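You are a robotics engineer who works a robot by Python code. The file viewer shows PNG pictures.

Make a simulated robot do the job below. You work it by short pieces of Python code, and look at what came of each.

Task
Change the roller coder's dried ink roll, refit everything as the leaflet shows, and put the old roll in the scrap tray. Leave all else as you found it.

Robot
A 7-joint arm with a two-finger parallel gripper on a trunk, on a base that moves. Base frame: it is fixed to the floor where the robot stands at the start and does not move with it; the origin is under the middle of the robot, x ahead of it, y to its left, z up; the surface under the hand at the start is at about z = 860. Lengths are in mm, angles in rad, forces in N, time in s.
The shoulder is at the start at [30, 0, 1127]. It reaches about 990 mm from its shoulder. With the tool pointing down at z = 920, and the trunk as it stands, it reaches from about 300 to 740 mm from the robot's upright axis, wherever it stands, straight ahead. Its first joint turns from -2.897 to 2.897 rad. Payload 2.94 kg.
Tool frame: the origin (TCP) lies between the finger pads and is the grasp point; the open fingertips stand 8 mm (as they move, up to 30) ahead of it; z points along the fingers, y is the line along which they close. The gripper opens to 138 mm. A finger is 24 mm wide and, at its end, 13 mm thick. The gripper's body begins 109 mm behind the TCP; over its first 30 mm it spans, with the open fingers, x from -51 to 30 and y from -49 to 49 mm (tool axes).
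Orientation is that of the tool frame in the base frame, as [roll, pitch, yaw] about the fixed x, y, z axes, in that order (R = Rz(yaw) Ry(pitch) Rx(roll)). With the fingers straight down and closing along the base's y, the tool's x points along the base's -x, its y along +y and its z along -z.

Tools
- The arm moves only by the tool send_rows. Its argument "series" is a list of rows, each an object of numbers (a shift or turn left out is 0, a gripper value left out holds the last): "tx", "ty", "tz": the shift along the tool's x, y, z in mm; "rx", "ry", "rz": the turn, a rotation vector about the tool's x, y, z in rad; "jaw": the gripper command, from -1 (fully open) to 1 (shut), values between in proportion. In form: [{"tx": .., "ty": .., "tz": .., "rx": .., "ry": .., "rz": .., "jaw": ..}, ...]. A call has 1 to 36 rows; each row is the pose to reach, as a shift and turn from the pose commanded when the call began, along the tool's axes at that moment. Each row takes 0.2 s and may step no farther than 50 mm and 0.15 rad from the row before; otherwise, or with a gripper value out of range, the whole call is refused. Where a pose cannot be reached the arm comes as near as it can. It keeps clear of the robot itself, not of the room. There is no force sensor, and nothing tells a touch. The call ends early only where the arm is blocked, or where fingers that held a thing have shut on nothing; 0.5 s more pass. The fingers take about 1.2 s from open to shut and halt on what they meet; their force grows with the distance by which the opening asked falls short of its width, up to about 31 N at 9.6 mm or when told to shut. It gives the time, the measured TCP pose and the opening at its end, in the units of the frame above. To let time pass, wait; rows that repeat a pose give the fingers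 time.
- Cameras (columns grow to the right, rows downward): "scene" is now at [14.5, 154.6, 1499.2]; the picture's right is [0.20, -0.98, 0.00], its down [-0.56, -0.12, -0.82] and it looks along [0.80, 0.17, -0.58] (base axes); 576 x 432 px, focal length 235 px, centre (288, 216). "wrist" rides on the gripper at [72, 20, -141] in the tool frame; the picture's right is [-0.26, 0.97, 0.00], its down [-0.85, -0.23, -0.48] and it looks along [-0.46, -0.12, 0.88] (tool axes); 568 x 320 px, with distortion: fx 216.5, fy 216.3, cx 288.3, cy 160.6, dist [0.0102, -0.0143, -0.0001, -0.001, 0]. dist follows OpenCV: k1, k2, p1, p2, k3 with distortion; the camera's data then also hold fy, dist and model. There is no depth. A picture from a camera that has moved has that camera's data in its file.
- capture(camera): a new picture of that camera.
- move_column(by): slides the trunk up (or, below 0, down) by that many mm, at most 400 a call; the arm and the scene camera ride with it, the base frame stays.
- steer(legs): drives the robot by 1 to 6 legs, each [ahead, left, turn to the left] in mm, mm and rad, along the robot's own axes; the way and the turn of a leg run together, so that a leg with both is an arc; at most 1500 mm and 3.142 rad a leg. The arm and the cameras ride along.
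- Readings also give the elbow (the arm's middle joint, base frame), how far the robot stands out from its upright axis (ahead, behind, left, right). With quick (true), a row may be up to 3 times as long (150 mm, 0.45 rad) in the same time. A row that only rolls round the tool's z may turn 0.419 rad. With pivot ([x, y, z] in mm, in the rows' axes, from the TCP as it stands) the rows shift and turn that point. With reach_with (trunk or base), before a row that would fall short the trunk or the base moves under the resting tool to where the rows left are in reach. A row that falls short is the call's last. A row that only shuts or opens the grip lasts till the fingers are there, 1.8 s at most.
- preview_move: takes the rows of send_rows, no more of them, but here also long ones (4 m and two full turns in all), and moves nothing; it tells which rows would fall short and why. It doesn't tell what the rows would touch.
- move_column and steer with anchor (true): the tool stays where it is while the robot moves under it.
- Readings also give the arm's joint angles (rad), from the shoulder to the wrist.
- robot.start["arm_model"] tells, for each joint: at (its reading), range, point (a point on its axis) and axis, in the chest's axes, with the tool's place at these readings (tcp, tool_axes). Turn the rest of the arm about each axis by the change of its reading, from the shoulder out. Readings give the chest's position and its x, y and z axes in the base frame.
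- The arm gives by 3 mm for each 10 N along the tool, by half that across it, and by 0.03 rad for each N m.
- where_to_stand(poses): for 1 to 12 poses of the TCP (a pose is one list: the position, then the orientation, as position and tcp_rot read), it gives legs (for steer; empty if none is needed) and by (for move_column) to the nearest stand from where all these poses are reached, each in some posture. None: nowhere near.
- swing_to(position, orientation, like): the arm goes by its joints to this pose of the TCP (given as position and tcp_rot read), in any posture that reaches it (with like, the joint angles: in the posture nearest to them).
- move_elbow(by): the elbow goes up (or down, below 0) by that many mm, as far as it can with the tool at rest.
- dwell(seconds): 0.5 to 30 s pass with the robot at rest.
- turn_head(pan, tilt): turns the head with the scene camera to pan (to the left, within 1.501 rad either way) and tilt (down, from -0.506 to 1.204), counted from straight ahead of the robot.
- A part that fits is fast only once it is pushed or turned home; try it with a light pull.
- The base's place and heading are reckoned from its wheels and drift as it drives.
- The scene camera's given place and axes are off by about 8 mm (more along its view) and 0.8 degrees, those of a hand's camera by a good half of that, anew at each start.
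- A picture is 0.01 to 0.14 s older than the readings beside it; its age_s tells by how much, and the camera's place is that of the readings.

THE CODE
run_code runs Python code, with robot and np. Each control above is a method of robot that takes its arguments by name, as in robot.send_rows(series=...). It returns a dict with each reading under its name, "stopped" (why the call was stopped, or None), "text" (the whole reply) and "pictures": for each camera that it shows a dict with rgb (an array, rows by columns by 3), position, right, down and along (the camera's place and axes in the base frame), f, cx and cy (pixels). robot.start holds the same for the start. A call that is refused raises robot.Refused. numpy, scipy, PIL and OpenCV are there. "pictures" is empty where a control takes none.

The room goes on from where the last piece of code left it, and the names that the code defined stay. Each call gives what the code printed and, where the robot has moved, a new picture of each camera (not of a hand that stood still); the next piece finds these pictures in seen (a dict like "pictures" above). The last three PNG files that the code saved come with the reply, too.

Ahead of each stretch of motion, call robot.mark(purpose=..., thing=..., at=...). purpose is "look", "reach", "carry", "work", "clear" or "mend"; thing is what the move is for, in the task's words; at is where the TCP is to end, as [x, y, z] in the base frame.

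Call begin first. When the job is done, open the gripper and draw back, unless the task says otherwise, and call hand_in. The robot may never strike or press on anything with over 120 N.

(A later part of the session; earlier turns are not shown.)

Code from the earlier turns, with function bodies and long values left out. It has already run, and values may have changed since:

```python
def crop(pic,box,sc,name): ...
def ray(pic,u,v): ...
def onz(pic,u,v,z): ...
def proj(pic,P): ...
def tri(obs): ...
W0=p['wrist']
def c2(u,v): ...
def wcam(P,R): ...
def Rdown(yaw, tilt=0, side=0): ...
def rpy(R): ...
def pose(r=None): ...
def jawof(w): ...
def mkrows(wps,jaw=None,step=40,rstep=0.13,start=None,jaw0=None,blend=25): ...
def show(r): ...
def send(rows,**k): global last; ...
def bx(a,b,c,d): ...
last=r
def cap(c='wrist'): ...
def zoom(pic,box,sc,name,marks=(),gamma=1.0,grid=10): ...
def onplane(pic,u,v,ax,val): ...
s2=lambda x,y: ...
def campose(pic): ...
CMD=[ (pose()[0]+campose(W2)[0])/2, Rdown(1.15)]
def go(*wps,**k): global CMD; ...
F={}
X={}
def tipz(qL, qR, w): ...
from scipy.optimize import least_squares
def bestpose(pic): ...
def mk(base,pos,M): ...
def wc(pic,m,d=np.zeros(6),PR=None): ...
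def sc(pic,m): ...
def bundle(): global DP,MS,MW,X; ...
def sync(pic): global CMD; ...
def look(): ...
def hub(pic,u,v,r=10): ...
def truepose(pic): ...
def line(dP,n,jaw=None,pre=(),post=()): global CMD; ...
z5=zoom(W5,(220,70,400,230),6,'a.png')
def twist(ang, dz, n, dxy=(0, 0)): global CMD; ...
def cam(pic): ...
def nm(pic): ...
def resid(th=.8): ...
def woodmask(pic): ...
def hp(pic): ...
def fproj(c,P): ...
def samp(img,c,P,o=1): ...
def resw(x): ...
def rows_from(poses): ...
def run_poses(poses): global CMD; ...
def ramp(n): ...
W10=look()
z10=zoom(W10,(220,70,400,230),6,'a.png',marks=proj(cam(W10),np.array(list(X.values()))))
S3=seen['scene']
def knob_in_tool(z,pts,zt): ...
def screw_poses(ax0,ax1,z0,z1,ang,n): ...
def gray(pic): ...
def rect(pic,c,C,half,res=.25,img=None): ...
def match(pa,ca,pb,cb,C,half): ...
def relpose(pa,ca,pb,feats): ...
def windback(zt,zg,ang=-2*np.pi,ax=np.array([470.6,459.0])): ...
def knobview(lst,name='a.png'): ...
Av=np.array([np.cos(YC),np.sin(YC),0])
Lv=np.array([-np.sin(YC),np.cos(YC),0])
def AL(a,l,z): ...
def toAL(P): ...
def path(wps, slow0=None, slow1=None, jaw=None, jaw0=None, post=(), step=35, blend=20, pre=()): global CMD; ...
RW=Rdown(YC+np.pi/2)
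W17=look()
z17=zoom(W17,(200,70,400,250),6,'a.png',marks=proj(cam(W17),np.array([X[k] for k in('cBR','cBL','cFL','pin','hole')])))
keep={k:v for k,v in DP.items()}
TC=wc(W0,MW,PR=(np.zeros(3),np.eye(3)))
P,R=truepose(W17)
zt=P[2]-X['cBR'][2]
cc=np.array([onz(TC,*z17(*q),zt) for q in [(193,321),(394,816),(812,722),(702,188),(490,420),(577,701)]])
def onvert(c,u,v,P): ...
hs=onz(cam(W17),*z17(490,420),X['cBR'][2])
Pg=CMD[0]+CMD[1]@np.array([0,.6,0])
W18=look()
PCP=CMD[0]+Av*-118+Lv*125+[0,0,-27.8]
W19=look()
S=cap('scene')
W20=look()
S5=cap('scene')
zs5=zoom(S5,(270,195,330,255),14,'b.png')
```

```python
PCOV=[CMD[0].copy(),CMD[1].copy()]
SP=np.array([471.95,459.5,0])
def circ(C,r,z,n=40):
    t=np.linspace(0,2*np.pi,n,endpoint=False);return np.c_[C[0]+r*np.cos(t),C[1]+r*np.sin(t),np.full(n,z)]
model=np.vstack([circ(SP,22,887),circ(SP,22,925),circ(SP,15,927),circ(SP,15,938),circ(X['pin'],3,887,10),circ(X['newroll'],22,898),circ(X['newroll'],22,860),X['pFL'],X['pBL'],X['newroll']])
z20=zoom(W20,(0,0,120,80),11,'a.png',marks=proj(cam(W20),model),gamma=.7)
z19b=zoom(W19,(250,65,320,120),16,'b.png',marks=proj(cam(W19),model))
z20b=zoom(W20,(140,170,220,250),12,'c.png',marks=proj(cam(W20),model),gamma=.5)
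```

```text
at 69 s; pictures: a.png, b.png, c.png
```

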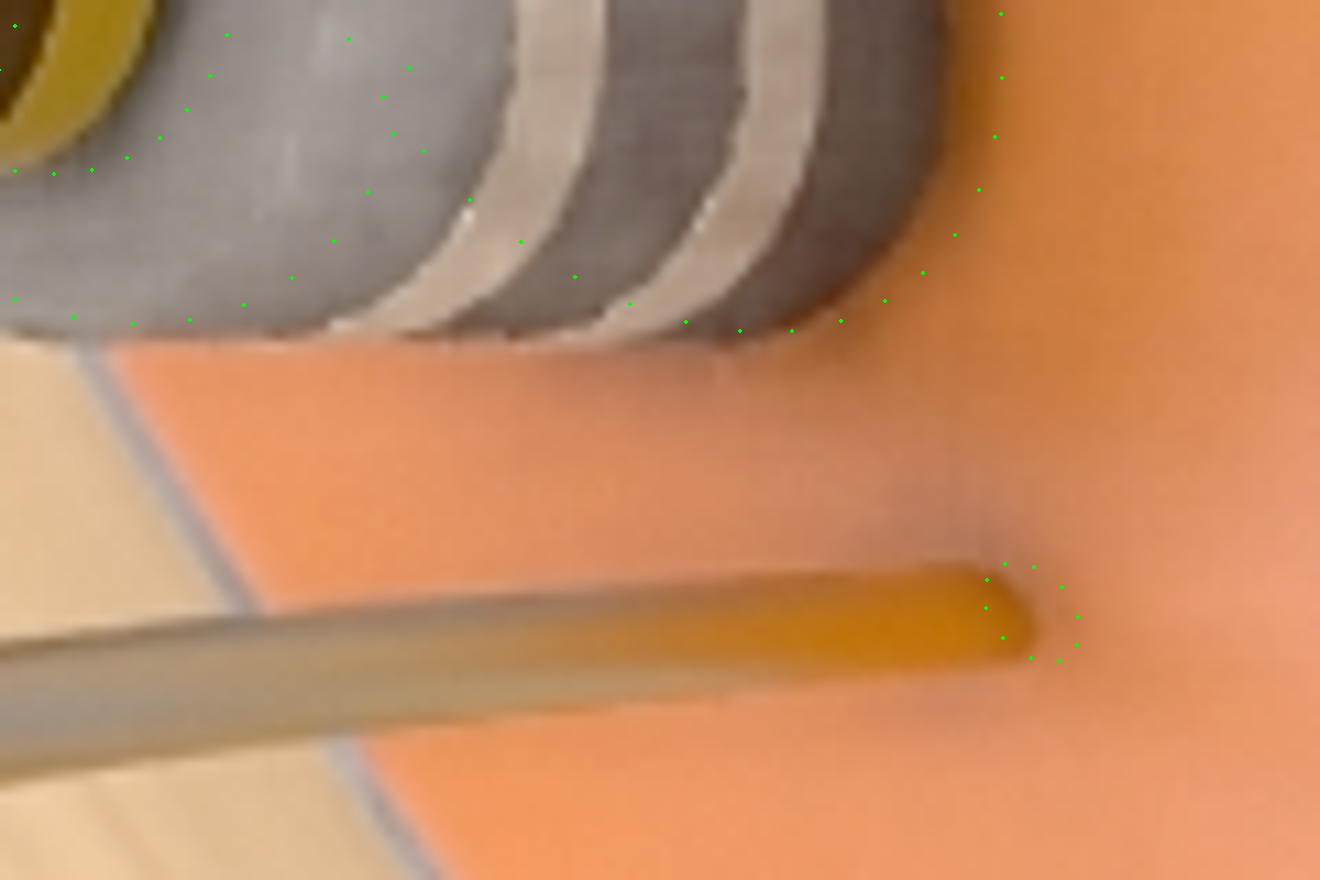

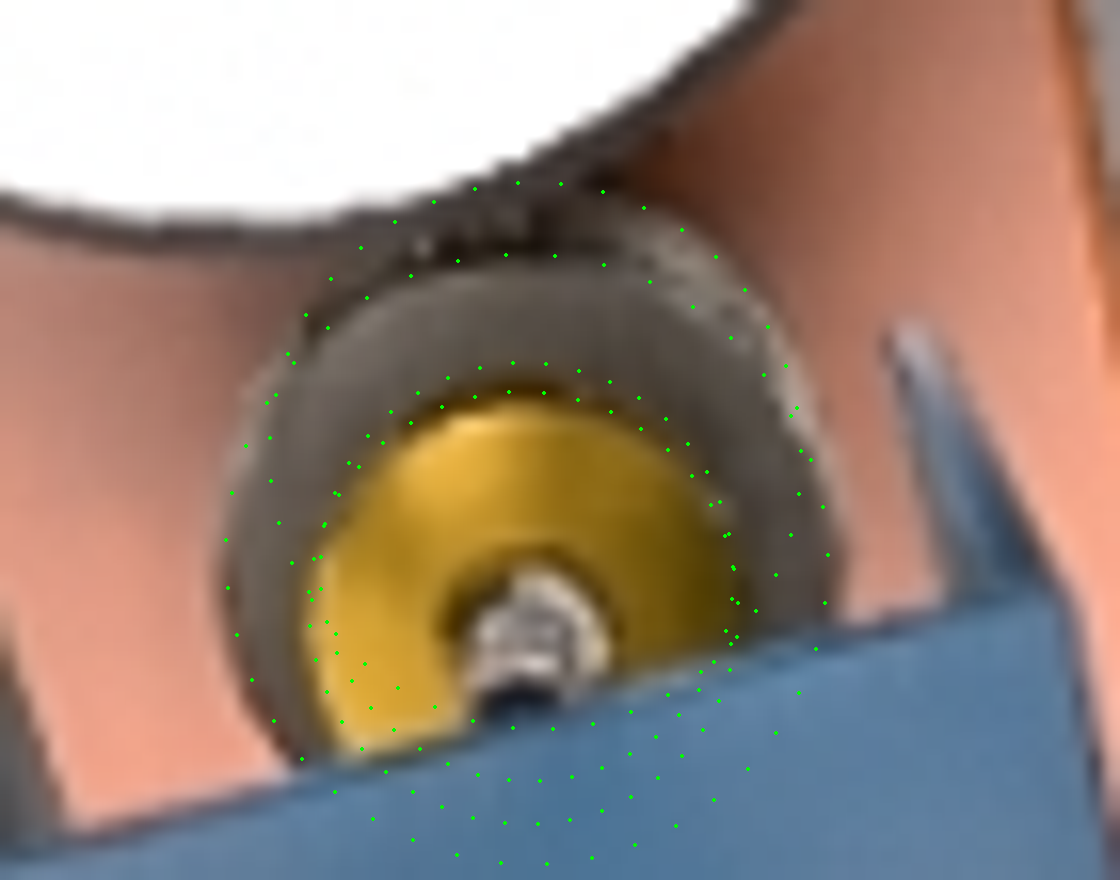

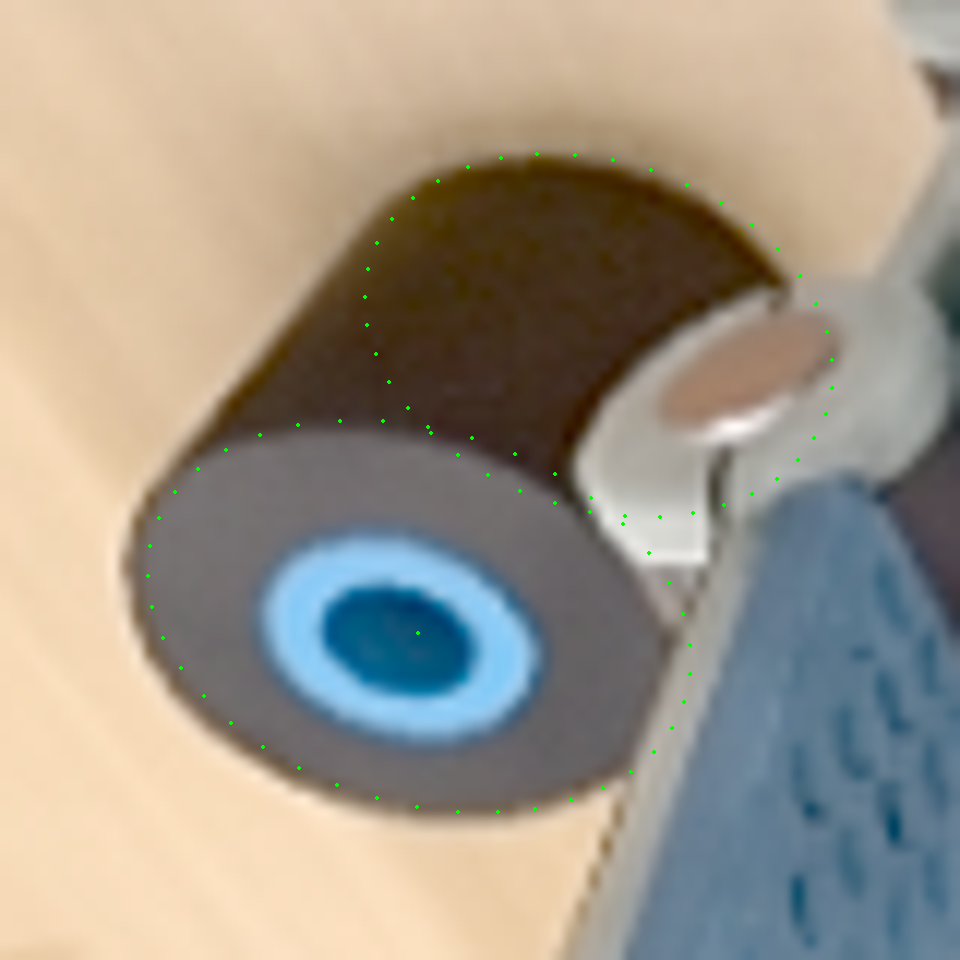

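```python
z20c=lambda x,y:(200+x/5-.5,70+y/5-.5)
F['newroll']+=[(W20,*z20b(400,638)),(W19,*hub(W19,306,210))]
F['pFL'].append((W20,*z20c(117,127)))
zz=zoom(W20,(60,105,110,145),16,'a.png',marks=proj(cam(W20),np.array([X['pBL'],X['sBL']])))
zz2=zoom(W20,(195,75,325,130),11,'b.png')
print(tipz(z20c(238,158),z20c(541,78),57.0))
print('pin foot',onvert(cam(W20),*z20(988,615),X['pin']))
def fitz(c,pts,r,C=SP):
    o=least_squares(lambda z:[np.linalg.norm(onz(c,*q,z[0])[:2]-C[:2])-r for q in pts],[880.]);return o.x,o.fun
print('roll bottom',fitz(cam(W20),[z20(948,60),z20(925,190),z20(860,280)],22.3))
print('ring bottom',fitz(cam(W20),[z20(160,5),z20(120,95),z20(60,155)],15))
print('pin foot scene',onvert(cam(S5),*zs5(226,466),X['pin']),'ring top',onvert(cam(S5),*zs5(395,316),SP))
```

```text
(array([ 36.911, -28.244,  62.637]), array([36.259, 28.756, 62.637]))
pin foot [457.75  496.738 890.699]
roll bottom (array([891.578]), array([-0.044,  0.06 , -0.012]))
ring bottom (array([913.334]), array([-6.17 , -0.287,  5.26 ]))
pin foot scene [458.118 495.647 888.95 ] ring top [472.116 458.839 939.484]
at 69 s; pictures: a.png, b.png
```

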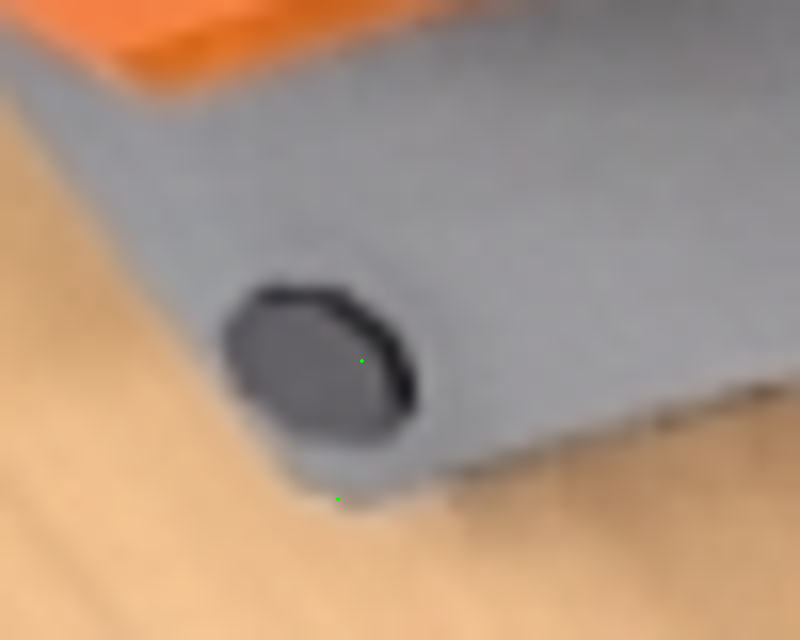

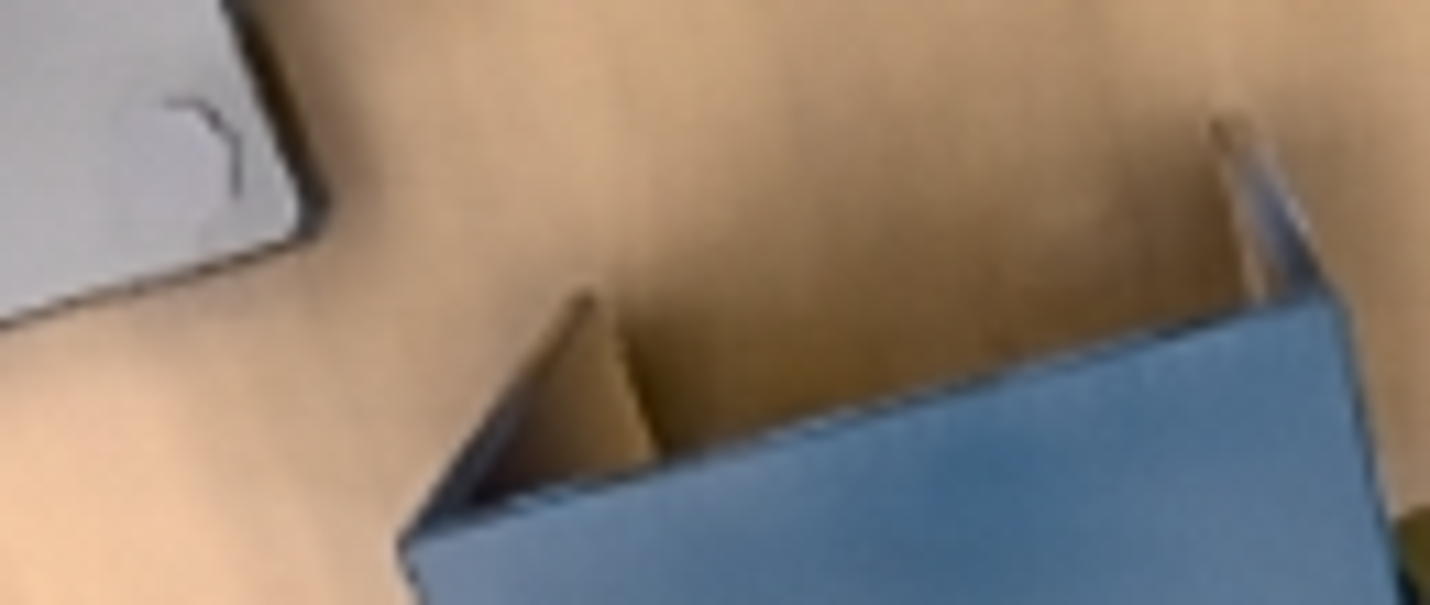

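```python
F['pFL'][-1]=(W20,*zz2(312,235))
F['sBL'].append((W20,*zz(308,378)));F['pBL'].append((W20,*zz(325,518)));F['sFL'].append((W20,*zz2(172,165)))
def rebundle():
    global TC
    keep=dict(DP);bundle();resid()
    for k,v in keep.items(): DP.setdefault(k,v)
    TC=wc(W0,MW,PR=(np.zeros(3),np.eye(3)))
rebundle()
print(truepose(W20)[0],DP[id(W20)])
print('pin foot',onvert(cam(W20),*z20(988,615),X['pin']))
print('roll bottom',fitz(cam(W20),[z20(948,60),z20(925,190),z20(860,280)],22.3))
for z in (926,928,930,932,934,936,938,940):
    print(z,[round(np.linalg.norm(onz(cam(W20),*q,z)[:2]-SP[:2]),1) for q in [z20(160,5),z20(120,95),z20(60,155),z20(58,5),z20(5,120)]])
```

```text
cost 40.82048113479995 145 MW [ 0.458 -0.104  1.888 -0.004  0.    -0.001] [0.428 0.382 1.068 0.001 0.002 0.002] MS [ 2.568  1.071 -0.943 -0.011 -0.003  0.002] tip 7.094505964366383
lobe0 [460.7 450.4 977. ] [0.3 0.4 1.3]
lobe1 [460.2 467.3 977. ] [0.3 0.4 1.3]
lobe2 [475.8 473.3 976.9] [0.3 0.4 1.3]
lobe3 [485.9 460.7 976.9] [0.3 0.4 1.3]
lobe4 [476.6 446.3 977. ] [0.3 0.4 1.3]
pin [457.9 496.8 963.9] [0.3 0.4 1.2]
cBR [505.6 451.1 951.6] [0.3 0.3 1.2]
cBL [480.2 518.  951.7] [0.3 0.4 1.2]
cFL [426.9 497.4 951.7] [0.4 0.4 1.2]
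pBL [507.9 572.8 867.3] [0.5 0.5 1.3]
hole [457.7 496.8 951.7] [0.3 0.4 1.2]
pBR [602.2 323.7 867.3] [0.6 0.7 1.3]
leafin [741.9 335.3 868.8] [2.9 1.2 3.4]
newroll [416.  643.5 899.9] [0.5 0.7 1.3]
pFL [370.  520.9 867.3] [0.4 0.5 1.3]
nut [500.3 384.1 935.1] [0.4 0.4 1.4]
sBR [592.  328.2 869.1] [0.7 0.7 1.7]
sFL [380.2 516.1 868.7] [0.4 0.5 1.4]
sBL [503.4 562.6 869.4] [0.4 0.5 1.4]
[310.765 549.586 922.762] [-0.34  -0.27  -0.152 -0.     0.    -0.001]
pin foot [457.988 496.155 889.452]
roll bottom (array([891.028]), array([ 0.216,  0.008, -0.359]))
926 [np.float64(10.9), np.float64(11.8), np.float64(13.3), np.float64(7.0), np.float64(11.9)]
928 [np.float64(12.8), np.float64(12.9), np.float64(13.7), np.float64(8.2), np.float64(11.7)]
930 [np.float64(14.7), np.float64(14.3), np.float64(14.3), np.float64(9.7), np.float64(12.0)]
932 [np.float64(16.6), np.float64(15.9), np.float64(15.3), np.float64(11.5), np.float64(12.7)]
934 [np.float64(18.6), np.float64(17.6), np.float64(16.5), np.float64(13.4), np.float64(13.7)]
936 [np.float64(20.6), np.float64(19.4), np.float64(17.9), np.float64(15.4), np.float64(15.0)]
938 [np.float64(22.7), np.float64(21.2), np.float64(19.5), np.float64(17.5), np.float64(16.5)]
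940 [np.float64(24.7), np.float64(23.2), np.float64(21.2), np.float64(19.6), np.float64(18.2)]
at 69 s; pictures: none, as the robot has not moved
```

```python
print(tipz(z5(252,405),z5(512,345),36.6))
Pg=CMD[0]+[0,0,-1.8]
run_poses([(Pg,0,None),(Pg,0,jawof(62)),(Pg,0,jawof(76))])
PCOV=[CMD[0].copy(),CMD[1].copy()]
W21=look()
PR_=SP+[0,0,960.6]+[-.8,.2,0]-RW@np.array([0,.4,0])
robot.mark(purpose='reach',thing='brass ring',at=PR_.tolist())
path([(AL(-95,115,1000),),(AL(-5,8,1015),),(PR_,)],slow0=(40,2),slow1=(16,3),jaw=jawof(46),jaw0=jawof(76),blend=15)
W22=look()
model=np.vstack([circ(SP,22.3,930),circ(SP,15,942),X['pin'],SP+[0,0,965]])
z22=zoom(W22,(230,90,360,210),9,'a.png',marks=proj(cam(W22),model))
z21=zoom(W21,(200,70,400,250),5,'b.png')
```

```text
(array([ 12.217, -18.685,  27.968]), array([11.289, 17.915, 27.968]))
{'t': 69.7, 'position': [311.2, 549.3, 920.2], 'tcp_rot': [3.14, -0.001, -1.206], 'opening': 76.2, 'joint angles': [-0.175, 0.506, 0.374, 1.932, -0.26, 0.752, -0.876], 'stopped': None, 'chest position': [-21.5, 200.9, 1127.5], 'robot x, y, heading': [-23.1, 200.8, 0.361]}
  best [310.3   549.302 920.397] vs cmd [ 0.374 -1.21   0.997] [-0.003  0.001 -0.   ]
13 rows
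{'t': 72.8, 'position': [471.7, 458.9, 961.5], 'tcp_rot': [3.138, 0.0, -1.207], 'opening': 46.3, 'joint angles': [0.11, 0.597, 0.328, 1.621, -0.22, 0.965, -1.281], 'stopped': None, 'chest position': [-21.5, 200.9, 1127.5], 'robot x, y, heading': [-23.1, 200.8, 0.361]}
  best [472.588 459.624 961.522] vs cmd [ 1.064 -0.219  0.922] [-0.002  0.004 -0.002]
at 73 s; pictures: scene, wrist, a.png, b.png
```

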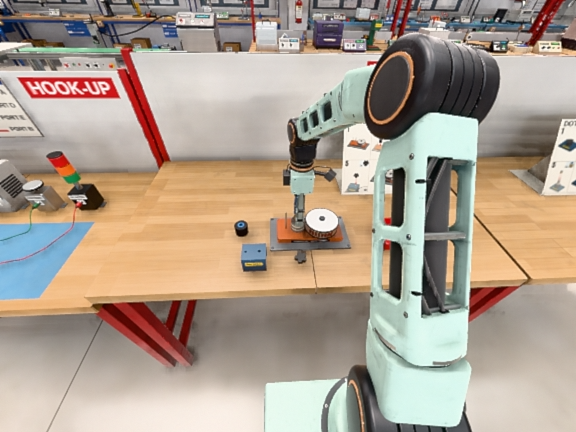

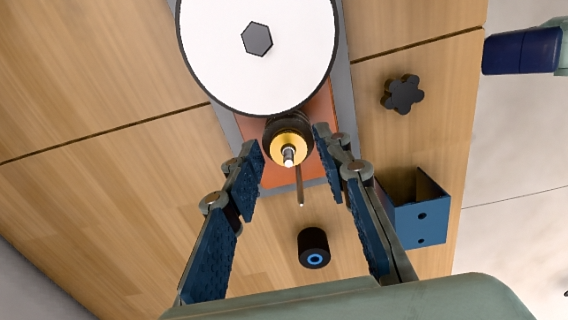

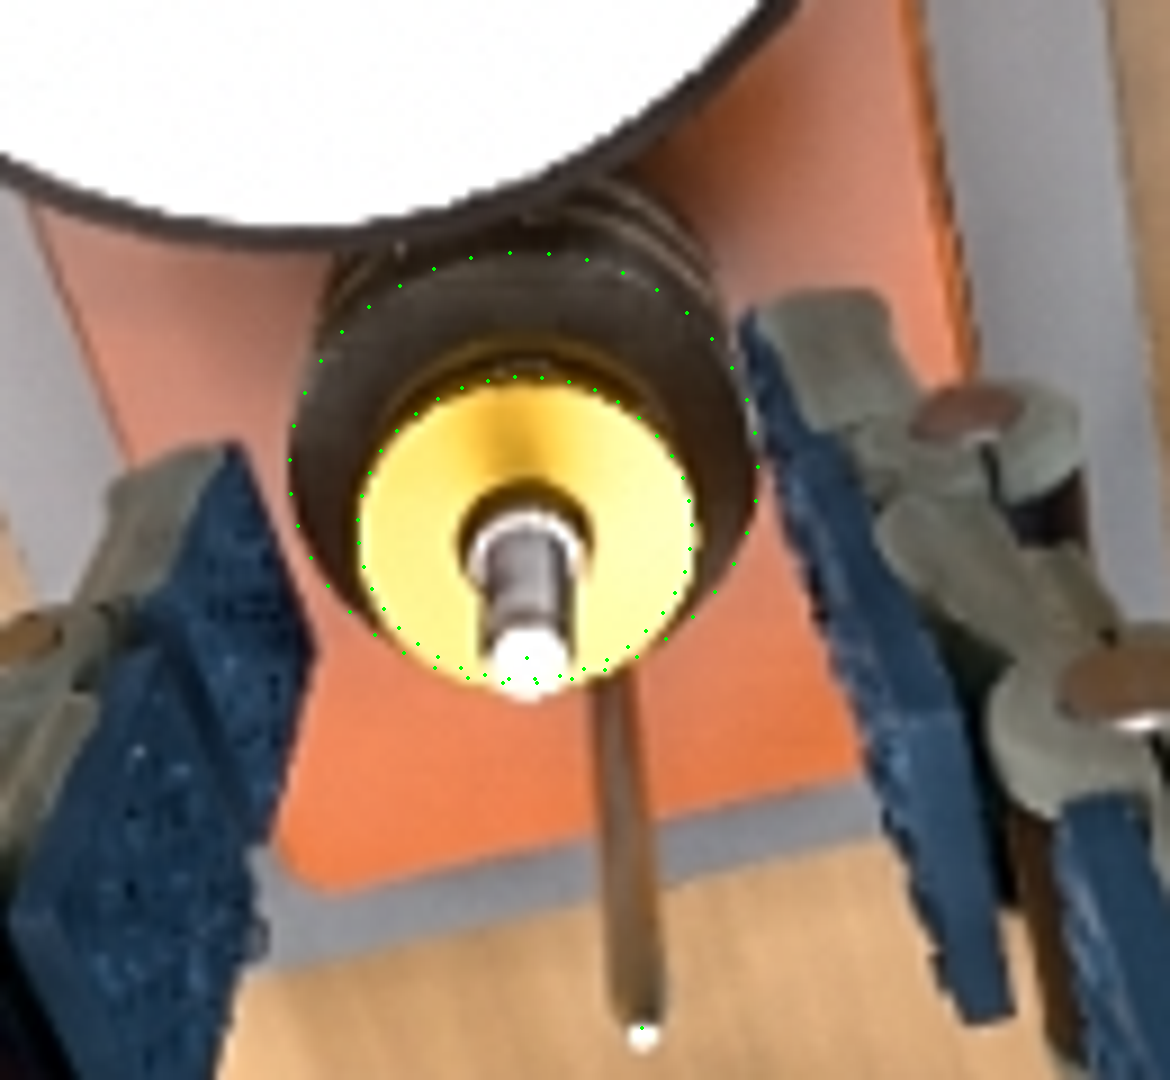

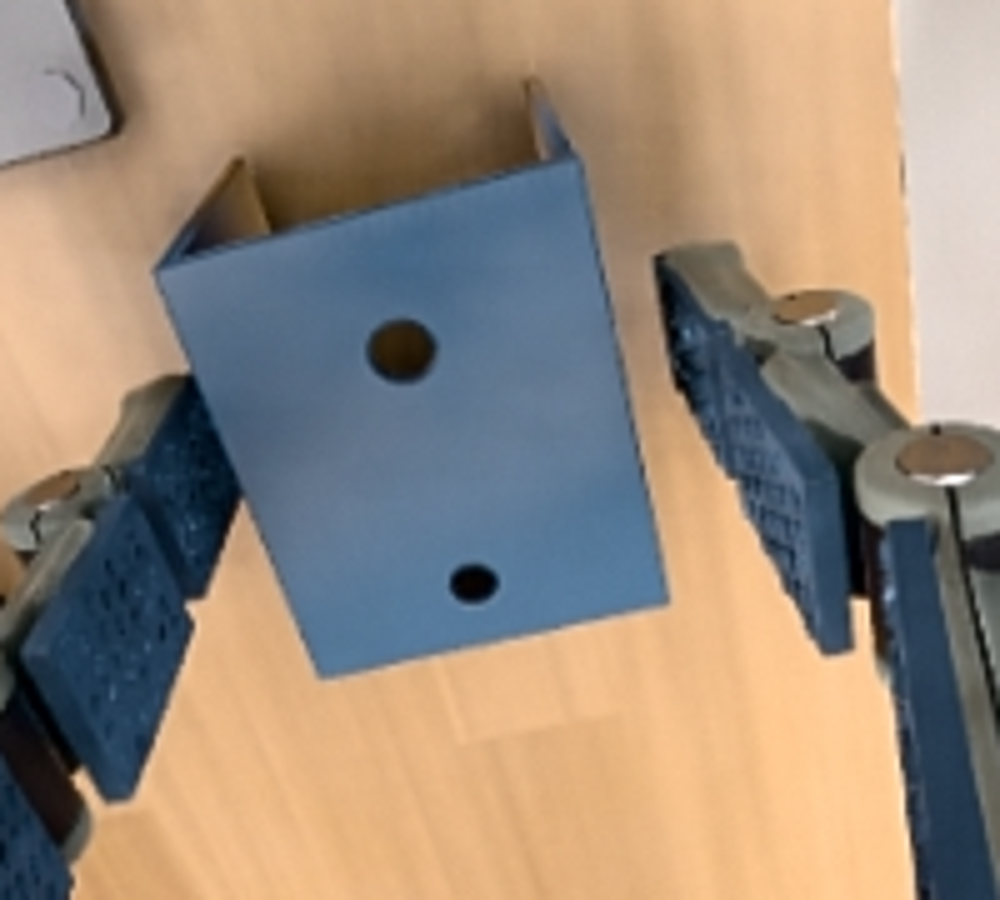

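```python
send([{'jaw':jawof(36)},{'jaw':1}])
W23=look();PRING0=[CMD[0].copy(),CMD[1].copy()]
PRP=CMD[0]+Av*-118+Lv*62;PRP[2]=890.3
robot.mark(purpose='carry',thing='brass ring',at=PRP.tolist())
z23=zoom(W23,(230,90,360,210),7,'a.png')
assert 24<last['opening']<34
path([(AL(-8,0,1012),),(AL(-70,25,1000),),(np.r_[PRP[:2],955],),(PRP,)],slow0=(40,5),slow1=(12,3),blend=15)
W24=look()
z24=zoom(W24,(230,90,360,210),7,'b.png')
```

```text
{'t': 73.7, 'position': [471.2, 458.7, 961.2], 'tcp_rot': [3.135, 0.001, -1.207], 'opening': 28.3, 'joint angles': [0.11, 0.597, 0.328, 1.621, -0.22, 0.967, -1.281], 'stopped': None, 'chest position': [-21.6, 200.9, 1127.5], 'robot x, y, heading': [-23.1, 200.8, 0.361]}
  best [472.044 459.433 961.255] vs cmd [ 0.52  -0.409  0.655] [-0.002  0.006 -0.002]
16 rows
{'t': 77.2, 'position': [339.1, 475.1, 891.3], 'tcp_rot': [3.136, 0.0, -1.206], 'opening': 28.3, 'joint angles': [-0.026, 0.503, 0.333, 2.053, -0.265, 0.634, -1.035], 'stopped': None, 'chest position': [-21.3, 201.1, 1127.5], 'robot x, y, heading': [-23.1, 200.8, 0.361]}
  best [339.179 475.052 890.642] vs cmd [ 0.013 -0.586  0.342] [-0.003  0.006 -0.001]
at 77 s; pictures: scene, wrist, a.png, b.png
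```

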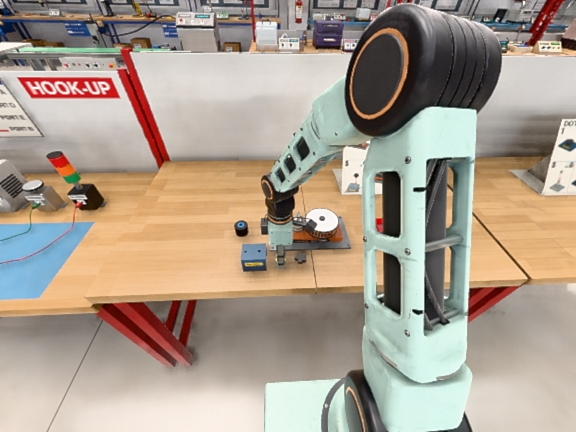

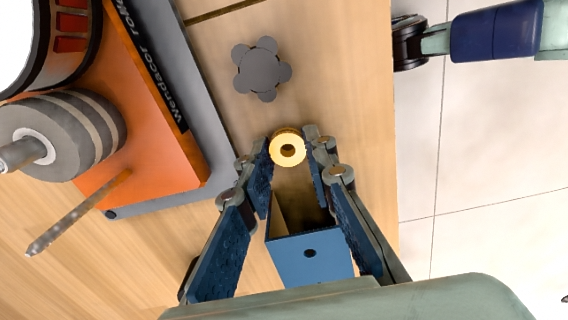

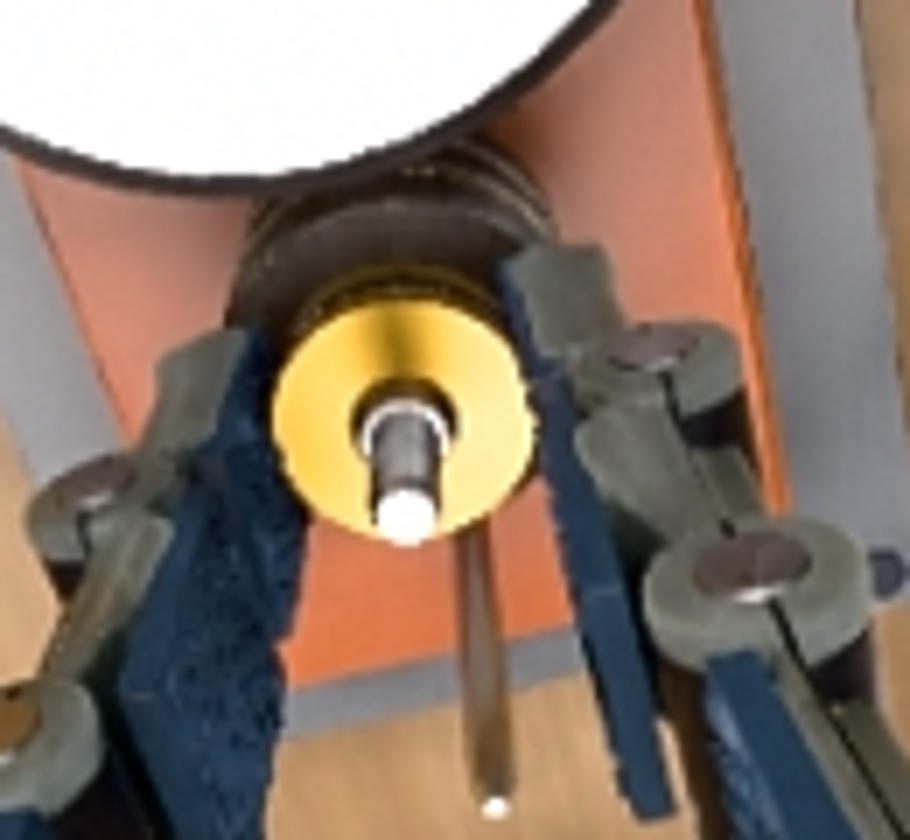

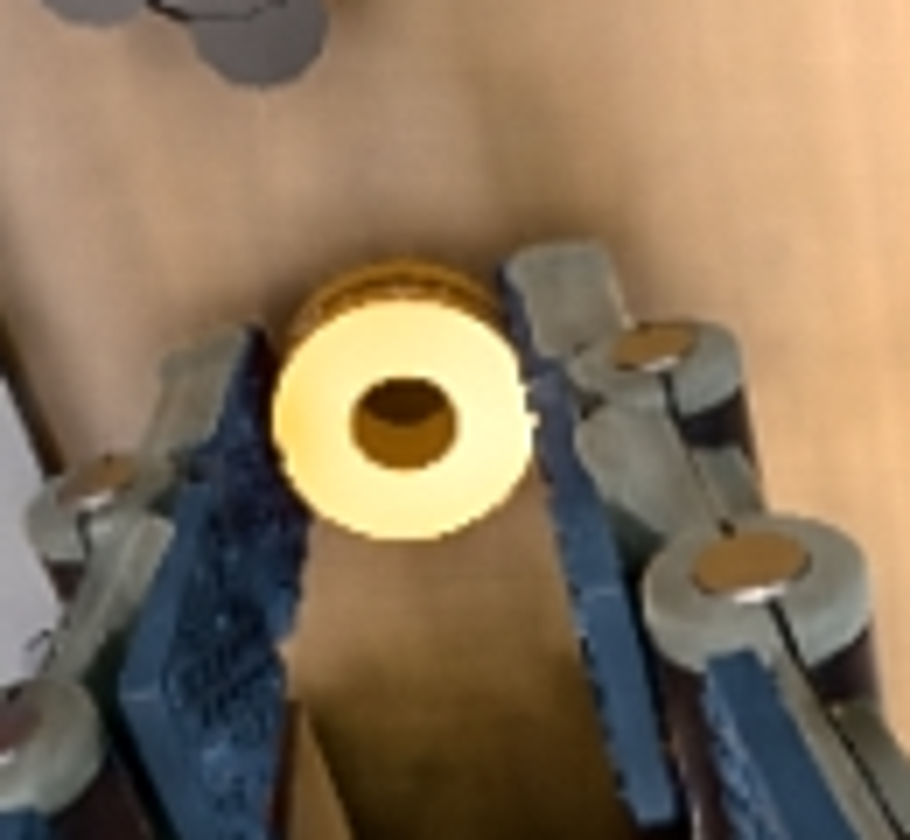

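```python
PRING=[CMD[0].copy(),CMD[1].copy()]
robot.mark(purpose='clear',thing='brass ring',at=CMD[0].tolist())
send([{'jaw':jawof(33)},{'jaw':jawof(46)}])
W25=look()
PO=PRING0[0].copy();PO[2]=931.5
robot.mark(purpose='reach',thing='dried ink roll',at=PO.tolist())
path([(AL(-100,52,985),),(AL(-8,0,1015),),(AL(0,0,985),),(PO,)],slow0=(20,1),slow1=(16,2),jaw=jawof(62),jaw0=jawof(46),blend=15)
W26=look()
model=np.vstack([circ(SP,22.3,930),X['pin'],SP+[0,0,965]])
z26=zoom(W26,(220,90,370,250),7,'a.png',marks=proj(cam(W26),model))
z24b=zoom(W24,(0,70,150,270),6,'b.png')
zs3=zoom(S3,(360,200,445,265),12,'c.png')
```

```text
{'t': 78.2, 'position': [339.2, 475.1, 891.6], 'tcp_rot': [3.136, 0.0, -1.206], 'opening': 45.9, 'joint angles': [-0.026, 0.501, 0.333, 2.053, -0.265, 0.634, -1.035], 'stopped': None, 'chest position': [-21.5, 200.9, 1127.5], 'robot x, y, heading': [-23.1, 200.8, 0.361]}
  best [339.243 475.079 890.953] vs cmd [ 0.077 -0.559  0.653] [-0.003  0.005 -0.001]
12 rows
{'t': 81.0, 'position': [472.4, 458.6, 931.8], 'tcp_rot': [3.141, 0.001, -1.203], 'opening': 61.7, 'joint angles': [0.106, 0.639, 0.321, 1.646, -0.241, 0.897, -1.269], 'stopped': None, 'chest position': [-21.4, 201.0, 1127.5], 'robot x, y, heading': [-23.1, 200.8, 0.361]}
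  best [472.998 458.508 932.015] vs cmd [ 1.474 -1.335  0.515] [0.    0.002 0.001]
at 81 s; pictures: scene, wrist, a.png, b.png, c.png
```

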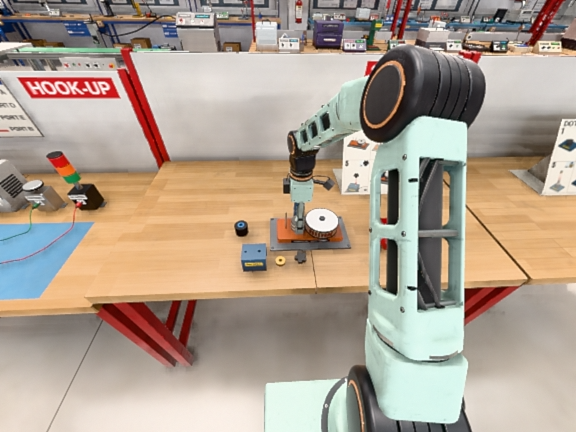

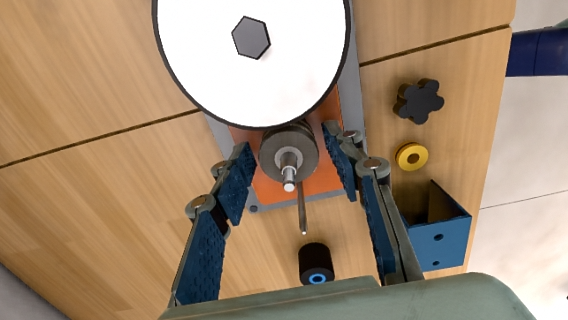

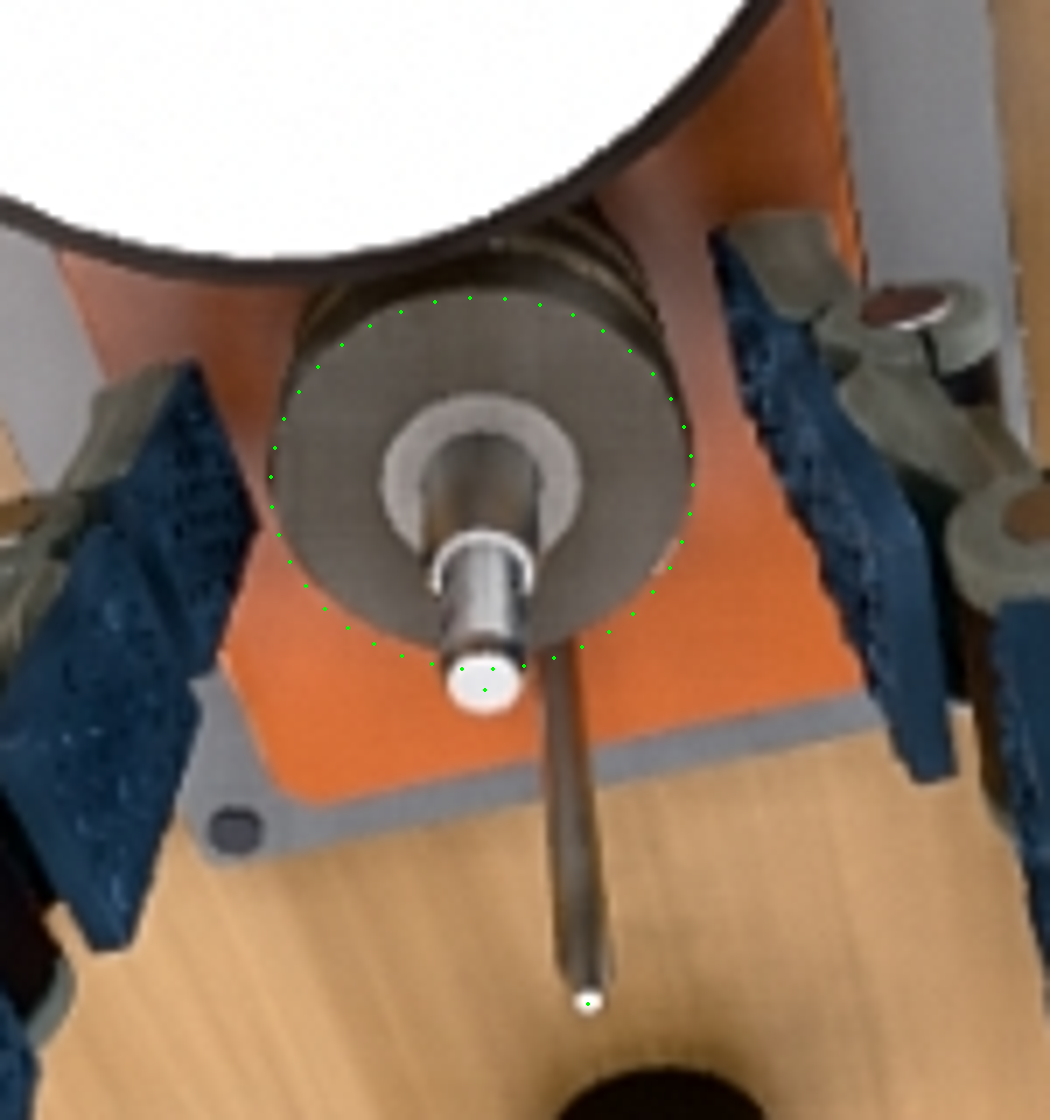

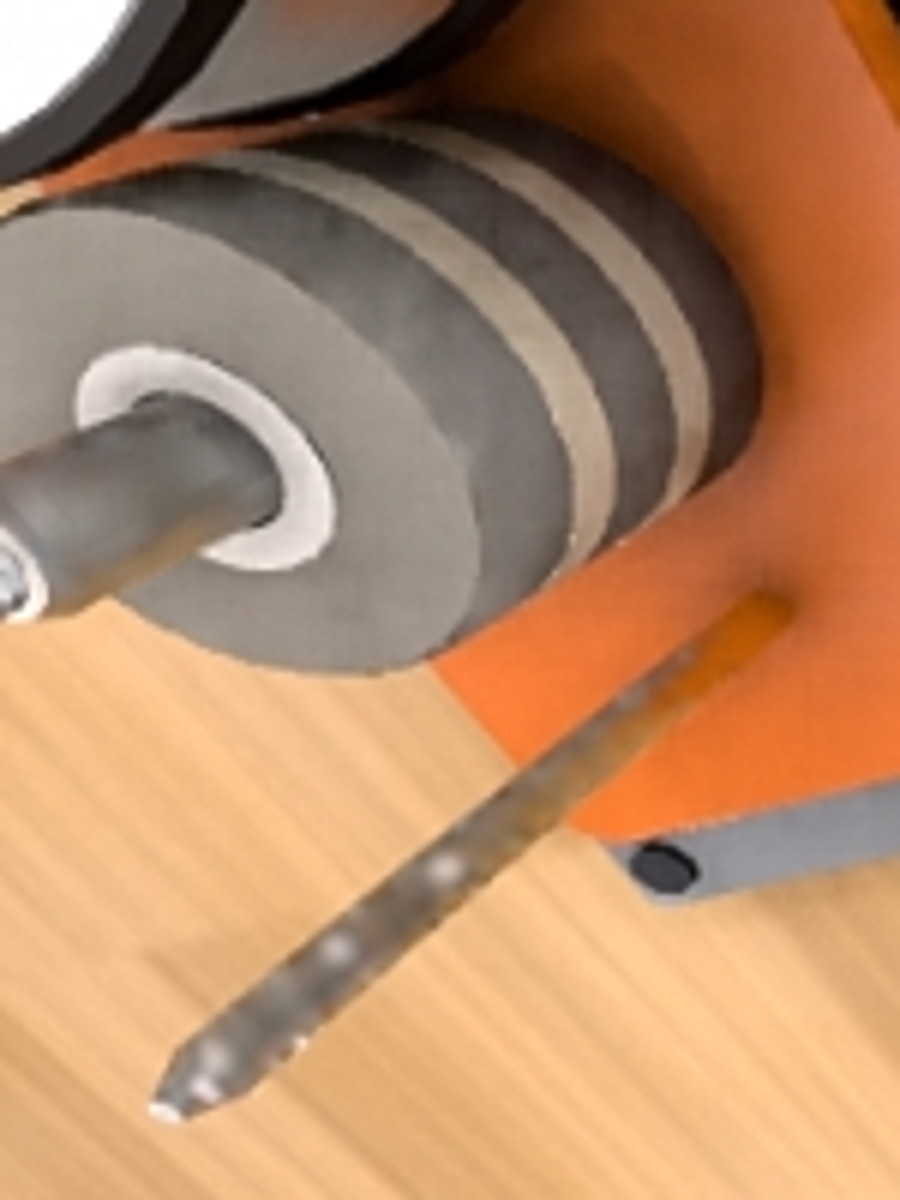

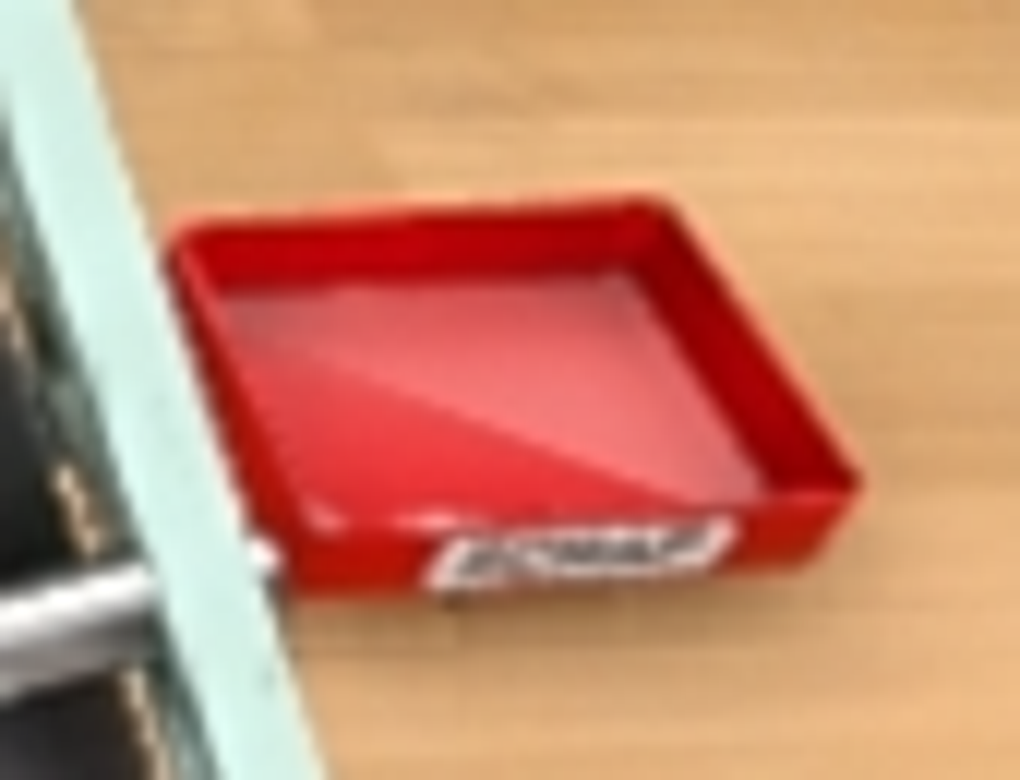

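```python
F['tip']=[(W17,*z17(488,470)),(W22,*z22(529,664)),(W23,*z23(406,516)),(W26,*z26(484,683))]
F['pin']+=[(W22,*z22(643,1036)),(W23,*z23(494,806)),(W26,*z26(588,1002)),(W24,*z24b(165,1112))]
F['sBL']+=[(W26,*z26(234,832)),(W24,*z24b(660,870))]
F['pBL']+=[(W26,*z26(211,873)),(W24,*z24b(662,912))]
F['newroll']+=[(W22,*hub(W22,315,260,12)),(W23,*hub(W23,315,260,12))]
F['oldhub']=[(W26,*z26(482,479)),(W24,*z24b(209,457))]
def nutc(pic):
    u,v=proj(cam(pic),X['nut']);return u,v
rebundle()
P,R=truepose(W26);print(P,P-CMD[0],R.T@(X['tip']-P),R.T@(X['oldhub']-P))
tr=np.array([onz(cam(S3),*zs3(*q),890) for q in [(165,228),(668,190),(870,490),(295,530)]]);print(np.array([toAL(q) for q in tr]),toAL(tr.mean(0)))
print(onvert(cam(S3),*zs3(810,565),tr[2]))
c=cam(W26);zt=X['oldhub'][2]
print('dia roll',np.linalg.norm(onz(c,*z26(269,478),zt)-onz(c,*z26(693,462),zt)),'bore',np.linalg.norm(onz(c,*z26(422,480),zt)-onz(c,*z26(541,476),zt)))
sh=onvert(c,*z26(482,578),X['tip']);print('shoulder',sh,np.linalg.norm(onz(c,*z26(430,580),sh[2])-onz(c,*z26(535,576),sh[2])))
```

```text
cost 47.62709265072512 171 MW [ 0.327 -0.145  1.84  -0.004  0.001 -0.001] [0.393 0.362 1.066 0.001 0.002 0.002] MS [ 2.066  0.919 -0.196 -0.011 -0.002  0.002] tip 7.119047193725903
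lobe0 [460.7 450.5 977. ] [0.3 0.4 1.3]
lobe1 [460.2 467.4 977. ] [0.3 0.4 1.3]
lobe2 [475.7 473.3 976.9] [0.3 0.4 1.3]
lobe3 [485.9 460.7 976.9] [0.3 0.4 1.3]
lobe4 [476.6 446.4 977. ] [0.3 0.4 1.3]
pin [457.9 496.7 964. ] [0.3 0.3 1.1]
cBR [505.6 451.1 951.5] [0.3 0.3 1.2]
cBL [480.1 518.1 951.6] [0.3 0.4 1.2]
cFL [426.8 497.4 951.5] [0.3 0.4 1.2]
pBL [507.8 573.1 866.9] [0.4 0.5 1.3]
hole [457.7 496.9 951.5] [0.3 0.4 1.2]
pBR [602.4 323.5 866.9] [0.6 0.6 1.3]
leafin [742.1 335.2 868.6] [2.9 1.2 3.4]
newroll [415.9 643.9 899.3] [0.5 0.7 1.3]
pFL [369.8 521.  866.9] [0.4 0.4 1.3]
nut [500.3 384.1 934.9] [0.4 0.4 1.4]
sBR [592.1 328.  868.8] [0.7 0.7 1.7]
sFL [380.1 516.2 868.3] [0.4 0.4 1.3]
sBL [503.6 562.7 868.6] [0.4 0.5 1.3]
tip [471.9 459.8 964.1] [0.3 1.1 2.1]
oldhub [472.  458.8 928.4] [0.4 0.4 1.2]
  res sBL W9 [ 0.762 -0.322]
[472.857 458.86  932.033] [ 1.333 -0.983  0.533] [ -1.235   0.653 -32.108] [-0.259  0.859  3.634]
[[  31.468 -276.242  890.   ]
 [  41.361 -434.229  890.   ]
 [ -75.66  -438.689  890.   ]
 [ -82.74  -276.034  890.   ]] [ -21.393 -356.299  890.   ]
[558.413  24.325 855.421]
dia roll 44.99400539750255 bore 12.663935286821149
shoulder [471.962 459.784 946.777] 10.095970917709122
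at 81 s; pictures: none, as the robot has not moved
```

```python
Pg=CMD[0]+CMD[1]@np.array([-.5,.3,0])
run_poses([(Pg,0,jawof(50)),(Pg,0,1)])
W27=look();PROLL0=[CMD[0].copy(),CMD[1].copy()]
PT=AL(-22,-354,904)
robot.mark(purpose='carry',thing='dried ink roll',at=PT.tolist())
path([(CMD[0]+[0.6,0,88],)],slow0=(18,3),step=25)
W28=look()
z27=zoom(W27,(220,90,370,250),6,'a.png');z28=zoom(W28,(220,60,370,250),6,'b.png')
```

```text
{'t': 82.4, 'position': [471.1, 458.7, 932.3], 'tcp_rot': [3.141, 0.001, -1.203], 'opening': 45.9, 'joint angles': [0.105, 0.635, 0.321, 1.649, -0.241, 0.897, -1.267], 'stopped': None, 'chest position': [-21.4, 200.9, 1127.5], 'robot x, y, heading': [-23.1, 200.8, 0.361]}
  best [471.564 459.154 932.336] vs cmd [ 0.499 -1.049  0.836] [0.    0.001 0.002]
7 rows
{'t': 84.3, 'position': [471.9, 461.0, 1020.0], 'tcp_rot': [3.141, 0.001, -1.203], 'opening': 45.9, 'joint angles': [0.126, 0.52, 0.354, 1.56, -0.194, 1.098, -1.3], 'stopped': None, 'chest position': [-21.4, 201.0, 1127.5], 'robot x, y, heading': [-23.1, 200.8, 0.361]}
  best [ 472.355  460.332 1020.522] vs cmd [0.69  0.129 1.022] [-0.     0.001  0.003]
at 84 s; pictures: scene, wrist, a.png, b.png
```

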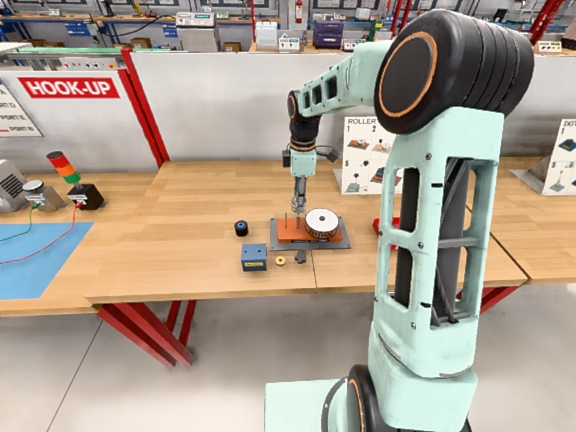

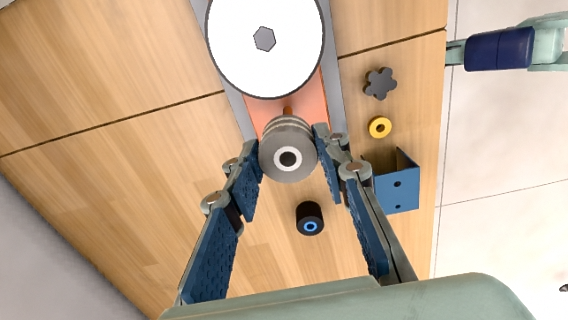

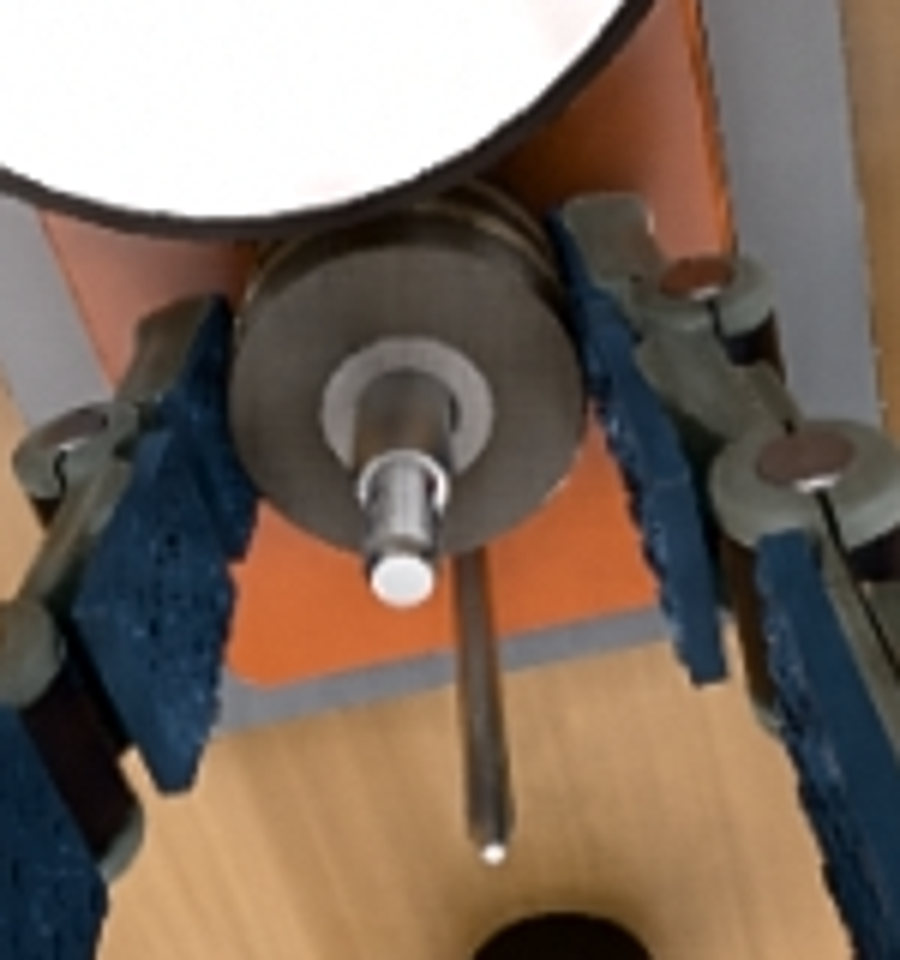

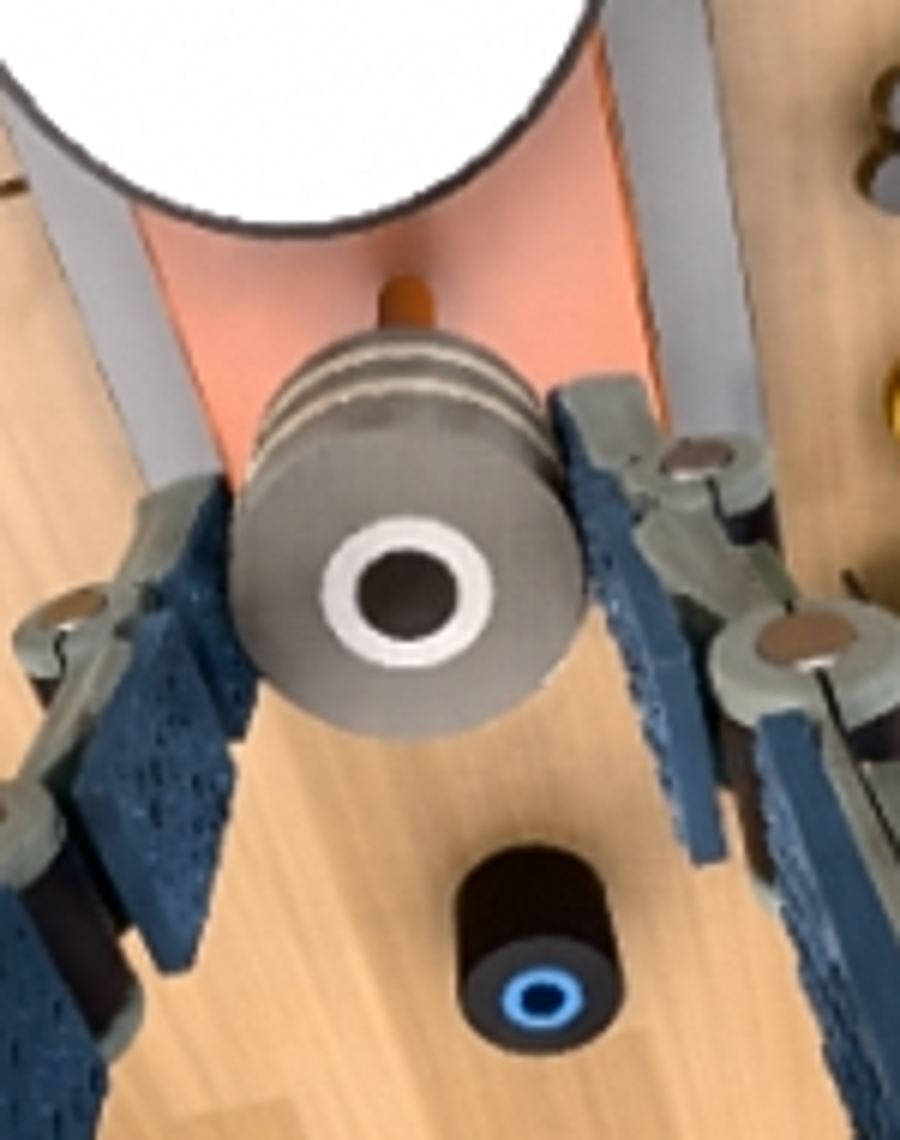

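```python
path([(AL(-10,-200,1015),),(AL(-22,-345,975),),(PT,)],slow1=(12,2),step=42,blend=30)
W29=look()
zoom(W29,(150,30,430,260),4,'a.png')
```

```text
13 rows
{'t': 87.1, 'position': [578.4, 120.3, 906.6], 'tcp_rot': [3.137, -0.002, -1.203], 'opening': 45.9, 'joint angles': [0.667, 0.791, 0.23, 1.429, -0.206, 0.946, -1.958], 'stopped': None, 'chest position': [-21.6, 201.0, 1127.6], 'robot x, y, heading': [-23.1, 200.8, 0.361]}
  best [578.952 119.874 906.439] vs cmd [ 1.343 -1.294  2.439] [-0.004  0.003  0.002]
at 87 s; pictures: scene, wrist, a.png
```

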